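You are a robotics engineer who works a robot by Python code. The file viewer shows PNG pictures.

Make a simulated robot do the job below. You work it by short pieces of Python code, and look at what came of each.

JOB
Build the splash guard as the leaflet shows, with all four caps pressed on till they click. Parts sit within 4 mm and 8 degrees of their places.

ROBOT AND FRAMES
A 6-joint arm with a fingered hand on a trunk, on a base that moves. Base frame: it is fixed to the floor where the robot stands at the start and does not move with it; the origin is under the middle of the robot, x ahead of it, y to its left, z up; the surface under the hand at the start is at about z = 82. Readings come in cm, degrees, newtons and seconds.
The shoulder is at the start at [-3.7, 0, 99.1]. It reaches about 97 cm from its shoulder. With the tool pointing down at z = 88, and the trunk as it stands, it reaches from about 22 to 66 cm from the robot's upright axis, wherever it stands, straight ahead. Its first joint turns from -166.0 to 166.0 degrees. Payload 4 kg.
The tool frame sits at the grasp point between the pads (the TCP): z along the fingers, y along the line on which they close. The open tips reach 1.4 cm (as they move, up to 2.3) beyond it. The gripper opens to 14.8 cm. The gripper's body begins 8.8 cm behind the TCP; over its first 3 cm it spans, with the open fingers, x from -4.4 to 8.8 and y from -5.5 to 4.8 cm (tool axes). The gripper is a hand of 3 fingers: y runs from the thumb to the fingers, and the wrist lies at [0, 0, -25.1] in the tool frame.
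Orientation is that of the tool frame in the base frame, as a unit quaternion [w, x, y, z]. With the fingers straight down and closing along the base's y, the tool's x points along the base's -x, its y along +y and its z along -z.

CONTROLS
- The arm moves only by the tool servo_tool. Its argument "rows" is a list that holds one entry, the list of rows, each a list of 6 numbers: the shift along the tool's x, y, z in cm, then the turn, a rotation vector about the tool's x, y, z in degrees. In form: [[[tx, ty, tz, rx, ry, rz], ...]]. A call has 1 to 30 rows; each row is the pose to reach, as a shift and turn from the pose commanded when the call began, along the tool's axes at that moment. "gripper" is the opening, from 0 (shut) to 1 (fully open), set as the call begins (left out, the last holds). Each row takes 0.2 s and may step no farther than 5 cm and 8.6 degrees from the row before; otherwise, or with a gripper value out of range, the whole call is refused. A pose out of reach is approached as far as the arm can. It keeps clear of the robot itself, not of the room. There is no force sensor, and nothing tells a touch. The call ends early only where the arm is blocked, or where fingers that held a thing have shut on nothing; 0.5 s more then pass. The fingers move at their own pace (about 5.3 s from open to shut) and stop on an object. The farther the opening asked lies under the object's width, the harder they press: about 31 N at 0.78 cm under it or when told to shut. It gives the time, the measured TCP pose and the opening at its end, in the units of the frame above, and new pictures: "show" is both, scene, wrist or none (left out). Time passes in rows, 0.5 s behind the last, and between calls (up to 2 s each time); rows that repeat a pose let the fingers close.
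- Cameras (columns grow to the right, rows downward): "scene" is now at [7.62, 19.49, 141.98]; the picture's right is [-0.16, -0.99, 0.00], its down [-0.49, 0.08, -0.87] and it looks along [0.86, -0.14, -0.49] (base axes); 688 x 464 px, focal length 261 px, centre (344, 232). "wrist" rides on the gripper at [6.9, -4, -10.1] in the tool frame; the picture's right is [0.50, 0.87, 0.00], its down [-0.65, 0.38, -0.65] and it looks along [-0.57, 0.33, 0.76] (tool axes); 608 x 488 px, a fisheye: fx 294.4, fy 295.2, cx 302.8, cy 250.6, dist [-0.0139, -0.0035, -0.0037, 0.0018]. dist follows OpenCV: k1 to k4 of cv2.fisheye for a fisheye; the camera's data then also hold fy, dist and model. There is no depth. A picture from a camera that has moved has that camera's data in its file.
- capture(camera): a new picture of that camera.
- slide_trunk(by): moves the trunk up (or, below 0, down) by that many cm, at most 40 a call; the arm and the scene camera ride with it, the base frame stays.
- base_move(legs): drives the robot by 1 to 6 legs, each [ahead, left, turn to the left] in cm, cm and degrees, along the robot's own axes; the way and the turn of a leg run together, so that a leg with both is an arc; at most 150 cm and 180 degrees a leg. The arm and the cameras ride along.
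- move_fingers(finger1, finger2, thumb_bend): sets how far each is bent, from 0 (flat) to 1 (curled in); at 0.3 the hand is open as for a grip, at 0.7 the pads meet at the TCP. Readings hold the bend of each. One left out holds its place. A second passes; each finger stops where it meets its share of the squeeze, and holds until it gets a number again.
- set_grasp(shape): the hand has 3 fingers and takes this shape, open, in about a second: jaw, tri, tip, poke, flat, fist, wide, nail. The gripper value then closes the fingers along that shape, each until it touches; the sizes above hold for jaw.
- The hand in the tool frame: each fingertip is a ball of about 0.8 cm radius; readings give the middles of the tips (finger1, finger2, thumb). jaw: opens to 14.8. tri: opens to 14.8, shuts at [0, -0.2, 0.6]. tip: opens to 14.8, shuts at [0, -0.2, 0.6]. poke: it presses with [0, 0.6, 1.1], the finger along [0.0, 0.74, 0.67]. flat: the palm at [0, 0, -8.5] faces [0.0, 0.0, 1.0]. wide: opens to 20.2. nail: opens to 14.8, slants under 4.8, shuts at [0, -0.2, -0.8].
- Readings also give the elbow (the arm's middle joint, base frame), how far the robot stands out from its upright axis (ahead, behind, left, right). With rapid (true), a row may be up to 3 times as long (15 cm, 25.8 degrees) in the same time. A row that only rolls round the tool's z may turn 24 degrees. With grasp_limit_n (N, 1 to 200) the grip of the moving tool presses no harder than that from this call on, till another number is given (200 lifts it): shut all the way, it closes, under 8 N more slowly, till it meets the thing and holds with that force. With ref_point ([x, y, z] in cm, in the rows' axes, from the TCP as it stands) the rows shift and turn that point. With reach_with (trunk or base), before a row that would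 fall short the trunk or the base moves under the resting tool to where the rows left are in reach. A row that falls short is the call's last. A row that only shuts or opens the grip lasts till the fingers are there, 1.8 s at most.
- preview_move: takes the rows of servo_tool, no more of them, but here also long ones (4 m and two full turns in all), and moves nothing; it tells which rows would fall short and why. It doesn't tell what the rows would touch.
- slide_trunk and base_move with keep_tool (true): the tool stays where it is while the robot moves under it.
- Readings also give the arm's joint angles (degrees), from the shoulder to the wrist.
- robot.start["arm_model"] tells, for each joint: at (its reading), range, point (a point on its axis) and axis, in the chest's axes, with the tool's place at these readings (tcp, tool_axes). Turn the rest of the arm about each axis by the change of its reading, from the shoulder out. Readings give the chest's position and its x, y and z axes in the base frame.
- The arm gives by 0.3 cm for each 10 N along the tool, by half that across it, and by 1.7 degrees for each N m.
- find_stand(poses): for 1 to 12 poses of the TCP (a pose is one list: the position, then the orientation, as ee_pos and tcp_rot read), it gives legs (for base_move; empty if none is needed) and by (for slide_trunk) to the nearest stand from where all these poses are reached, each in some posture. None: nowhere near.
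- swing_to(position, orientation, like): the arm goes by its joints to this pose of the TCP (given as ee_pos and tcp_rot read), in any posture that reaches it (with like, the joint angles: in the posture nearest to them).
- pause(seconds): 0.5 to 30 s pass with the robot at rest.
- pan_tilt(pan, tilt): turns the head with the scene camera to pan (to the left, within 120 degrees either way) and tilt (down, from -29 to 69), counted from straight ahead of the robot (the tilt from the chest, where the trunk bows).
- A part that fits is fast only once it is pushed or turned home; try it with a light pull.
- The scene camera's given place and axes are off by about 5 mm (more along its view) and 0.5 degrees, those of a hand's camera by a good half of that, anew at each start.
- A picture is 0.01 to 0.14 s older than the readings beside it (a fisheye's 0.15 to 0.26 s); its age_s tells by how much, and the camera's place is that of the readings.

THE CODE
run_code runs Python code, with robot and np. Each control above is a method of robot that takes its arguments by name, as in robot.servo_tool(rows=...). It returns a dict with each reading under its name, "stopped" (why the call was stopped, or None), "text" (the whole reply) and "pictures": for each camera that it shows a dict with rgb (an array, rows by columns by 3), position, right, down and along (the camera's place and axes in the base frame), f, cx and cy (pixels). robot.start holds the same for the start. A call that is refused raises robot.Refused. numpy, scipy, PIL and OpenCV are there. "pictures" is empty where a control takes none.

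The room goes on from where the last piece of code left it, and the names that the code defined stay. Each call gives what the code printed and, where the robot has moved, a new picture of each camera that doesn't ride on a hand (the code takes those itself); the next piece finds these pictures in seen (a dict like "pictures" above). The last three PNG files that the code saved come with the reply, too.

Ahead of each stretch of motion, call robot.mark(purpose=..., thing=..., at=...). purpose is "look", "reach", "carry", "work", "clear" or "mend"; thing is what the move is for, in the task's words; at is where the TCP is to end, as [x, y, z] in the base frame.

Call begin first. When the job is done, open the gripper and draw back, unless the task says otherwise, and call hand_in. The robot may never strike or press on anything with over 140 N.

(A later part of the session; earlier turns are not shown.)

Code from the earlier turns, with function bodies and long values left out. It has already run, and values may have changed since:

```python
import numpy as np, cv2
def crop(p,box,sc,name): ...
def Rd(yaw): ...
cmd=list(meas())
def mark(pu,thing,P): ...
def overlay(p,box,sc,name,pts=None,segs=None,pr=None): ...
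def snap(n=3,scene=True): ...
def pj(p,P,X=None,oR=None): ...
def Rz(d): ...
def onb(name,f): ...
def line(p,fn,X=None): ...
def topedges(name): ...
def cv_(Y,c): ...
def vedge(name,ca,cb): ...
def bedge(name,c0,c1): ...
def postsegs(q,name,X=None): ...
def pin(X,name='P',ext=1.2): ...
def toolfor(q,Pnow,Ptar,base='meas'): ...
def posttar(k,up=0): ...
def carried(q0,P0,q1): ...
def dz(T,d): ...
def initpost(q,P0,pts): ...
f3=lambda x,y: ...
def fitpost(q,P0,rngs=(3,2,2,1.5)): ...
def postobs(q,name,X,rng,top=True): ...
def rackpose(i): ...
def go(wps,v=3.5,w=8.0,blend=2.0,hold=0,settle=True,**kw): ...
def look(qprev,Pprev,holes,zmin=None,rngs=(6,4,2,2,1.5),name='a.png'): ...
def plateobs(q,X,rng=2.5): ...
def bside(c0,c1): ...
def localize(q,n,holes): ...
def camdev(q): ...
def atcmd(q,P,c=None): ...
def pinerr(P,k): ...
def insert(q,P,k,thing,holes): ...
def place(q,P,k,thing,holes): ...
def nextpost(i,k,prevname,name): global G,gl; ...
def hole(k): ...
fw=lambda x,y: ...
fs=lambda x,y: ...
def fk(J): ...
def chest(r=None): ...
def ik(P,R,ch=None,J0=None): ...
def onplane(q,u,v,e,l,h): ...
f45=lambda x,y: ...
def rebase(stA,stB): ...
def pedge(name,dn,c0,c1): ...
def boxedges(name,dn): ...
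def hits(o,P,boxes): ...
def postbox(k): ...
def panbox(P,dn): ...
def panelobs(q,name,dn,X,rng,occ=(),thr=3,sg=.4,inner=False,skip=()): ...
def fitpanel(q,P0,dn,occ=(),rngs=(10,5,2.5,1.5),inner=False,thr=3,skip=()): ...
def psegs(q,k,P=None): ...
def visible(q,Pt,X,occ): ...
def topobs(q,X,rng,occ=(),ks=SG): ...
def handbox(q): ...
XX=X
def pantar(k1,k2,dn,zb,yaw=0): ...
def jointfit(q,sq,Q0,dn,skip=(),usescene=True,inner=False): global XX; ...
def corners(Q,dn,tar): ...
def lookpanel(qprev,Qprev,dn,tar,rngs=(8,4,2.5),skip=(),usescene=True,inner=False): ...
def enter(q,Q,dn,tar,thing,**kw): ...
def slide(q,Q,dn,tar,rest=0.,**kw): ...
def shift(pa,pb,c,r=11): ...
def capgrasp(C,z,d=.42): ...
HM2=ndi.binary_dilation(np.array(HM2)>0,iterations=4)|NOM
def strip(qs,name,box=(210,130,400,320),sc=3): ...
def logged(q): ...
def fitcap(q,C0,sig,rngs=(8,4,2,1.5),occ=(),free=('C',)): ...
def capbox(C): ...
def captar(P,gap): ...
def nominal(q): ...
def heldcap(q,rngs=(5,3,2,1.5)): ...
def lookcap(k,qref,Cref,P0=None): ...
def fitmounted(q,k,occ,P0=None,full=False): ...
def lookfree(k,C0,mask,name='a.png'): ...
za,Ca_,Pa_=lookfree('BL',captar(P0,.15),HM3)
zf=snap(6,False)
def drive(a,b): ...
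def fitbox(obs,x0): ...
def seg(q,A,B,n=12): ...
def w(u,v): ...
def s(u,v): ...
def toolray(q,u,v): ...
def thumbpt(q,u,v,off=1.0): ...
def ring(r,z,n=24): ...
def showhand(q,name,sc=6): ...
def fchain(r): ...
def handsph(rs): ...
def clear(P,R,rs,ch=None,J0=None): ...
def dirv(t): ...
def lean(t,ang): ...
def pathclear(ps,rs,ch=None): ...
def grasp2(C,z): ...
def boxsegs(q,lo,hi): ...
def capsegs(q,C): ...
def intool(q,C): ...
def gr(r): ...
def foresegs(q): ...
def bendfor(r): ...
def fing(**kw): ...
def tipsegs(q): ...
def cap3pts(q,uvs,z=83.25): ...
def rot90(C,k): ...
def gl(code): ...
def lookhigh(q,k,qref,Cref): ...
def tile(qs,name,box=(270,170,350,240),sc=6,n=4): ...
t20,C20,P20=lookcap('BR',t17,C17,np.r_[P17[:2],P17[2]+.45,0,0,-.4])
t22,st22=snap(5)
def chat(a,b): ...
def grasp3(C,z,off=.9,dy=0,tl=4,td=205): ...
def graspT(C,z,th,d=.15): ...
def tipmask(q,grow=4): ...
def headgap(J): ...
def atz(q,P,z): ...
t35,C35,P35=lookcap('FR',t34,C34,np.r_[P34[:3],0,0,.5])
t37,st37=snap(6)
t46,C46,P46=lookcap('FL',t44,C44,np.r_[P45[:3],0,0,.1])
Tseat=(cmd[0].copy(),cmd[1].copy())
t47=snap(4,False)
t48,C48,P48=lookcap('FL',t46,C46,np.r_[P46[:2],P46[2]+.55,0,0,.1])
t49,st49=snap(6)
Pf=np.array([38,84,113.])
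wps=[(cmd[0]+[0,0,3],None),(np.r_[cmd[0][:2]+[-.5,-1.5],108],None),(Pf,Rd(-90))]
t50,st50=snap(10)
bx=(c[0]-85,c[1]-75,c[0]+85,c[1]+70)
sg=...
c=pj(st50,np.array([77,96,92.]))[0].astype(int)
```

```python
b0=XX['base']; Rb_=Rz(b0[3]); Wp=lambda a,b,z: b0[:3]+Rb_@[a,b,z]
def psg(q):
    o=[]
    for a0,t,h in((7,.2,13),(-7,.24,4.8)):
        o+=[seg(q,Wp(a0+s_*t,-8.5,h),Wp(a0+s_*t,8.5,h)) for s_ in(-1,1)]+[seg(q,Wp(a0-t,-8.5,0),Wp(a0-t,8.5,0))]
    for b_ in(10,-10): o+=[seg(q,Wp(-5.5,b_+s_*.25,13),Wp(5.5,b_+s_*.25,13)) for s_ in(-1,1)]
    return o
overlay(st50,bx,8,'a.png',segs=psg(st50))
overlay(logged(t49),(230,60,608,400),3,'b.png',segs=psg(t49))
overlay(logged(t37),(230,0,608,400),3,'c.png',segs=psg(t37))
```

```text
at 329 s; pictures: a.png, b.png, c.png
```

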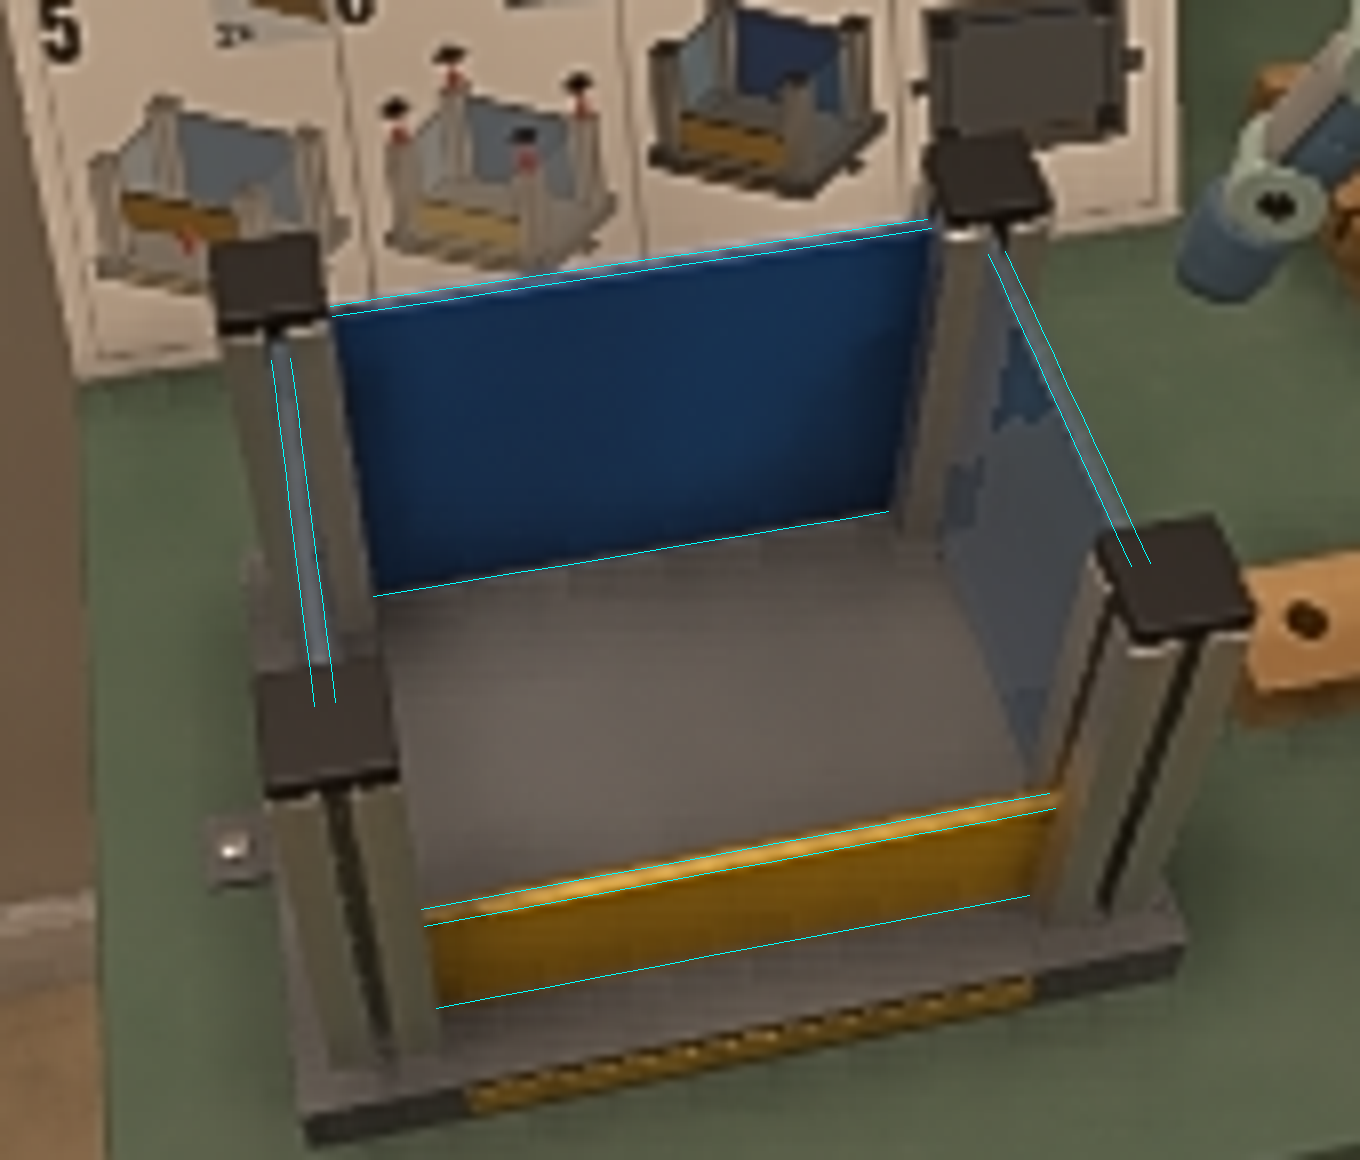

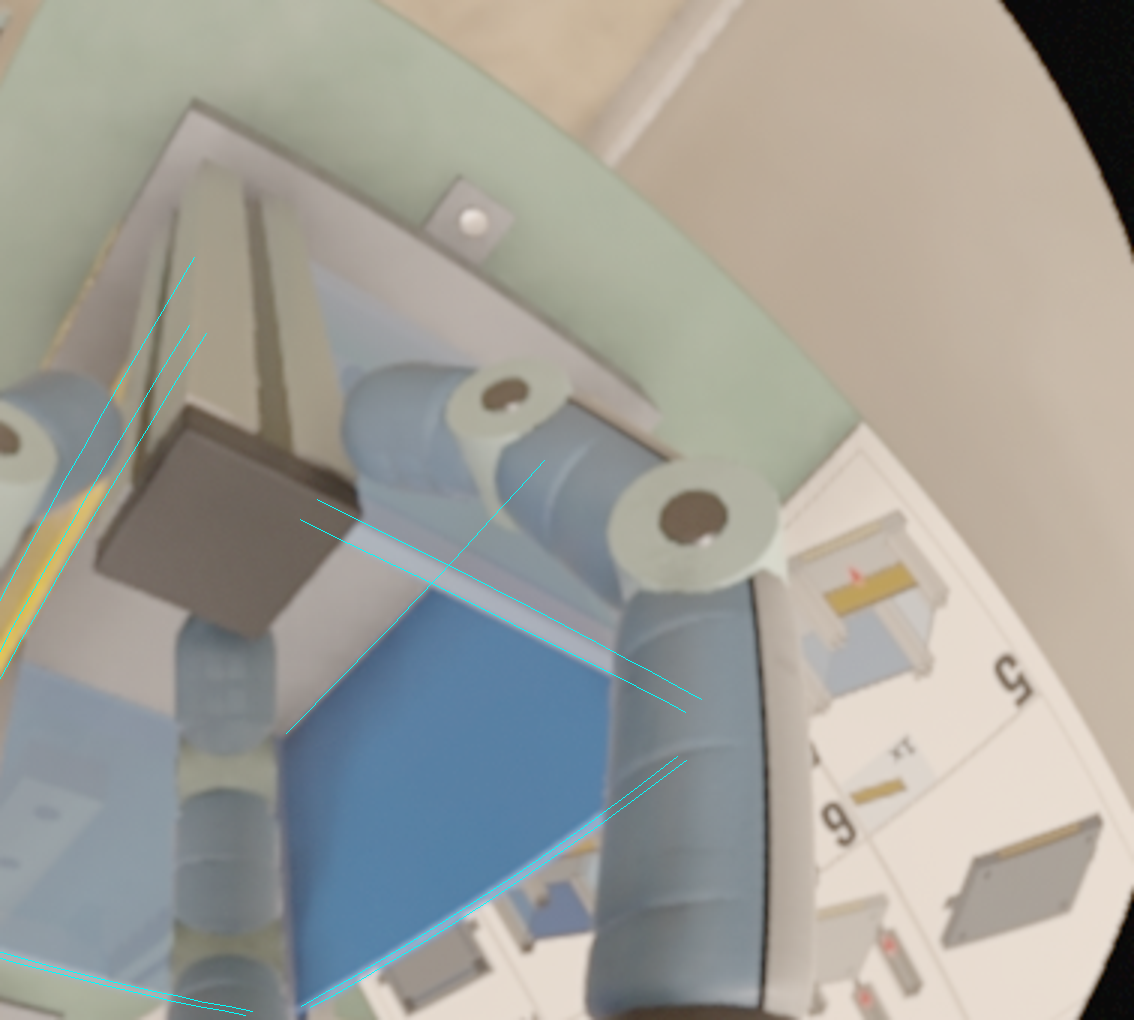

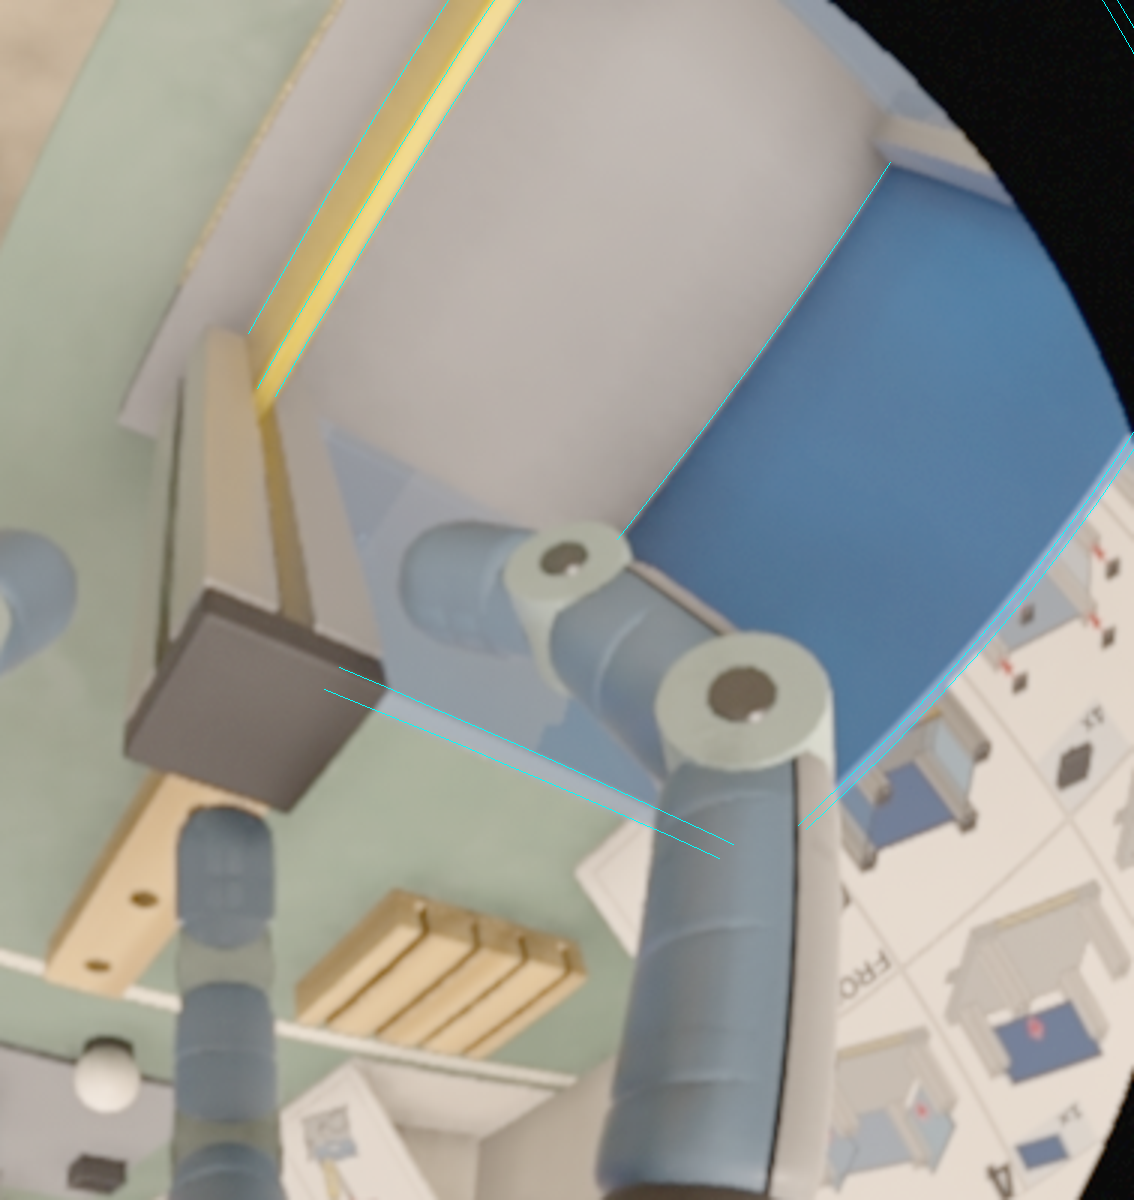

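Request:
hand_in()

```text
Handed in.
```

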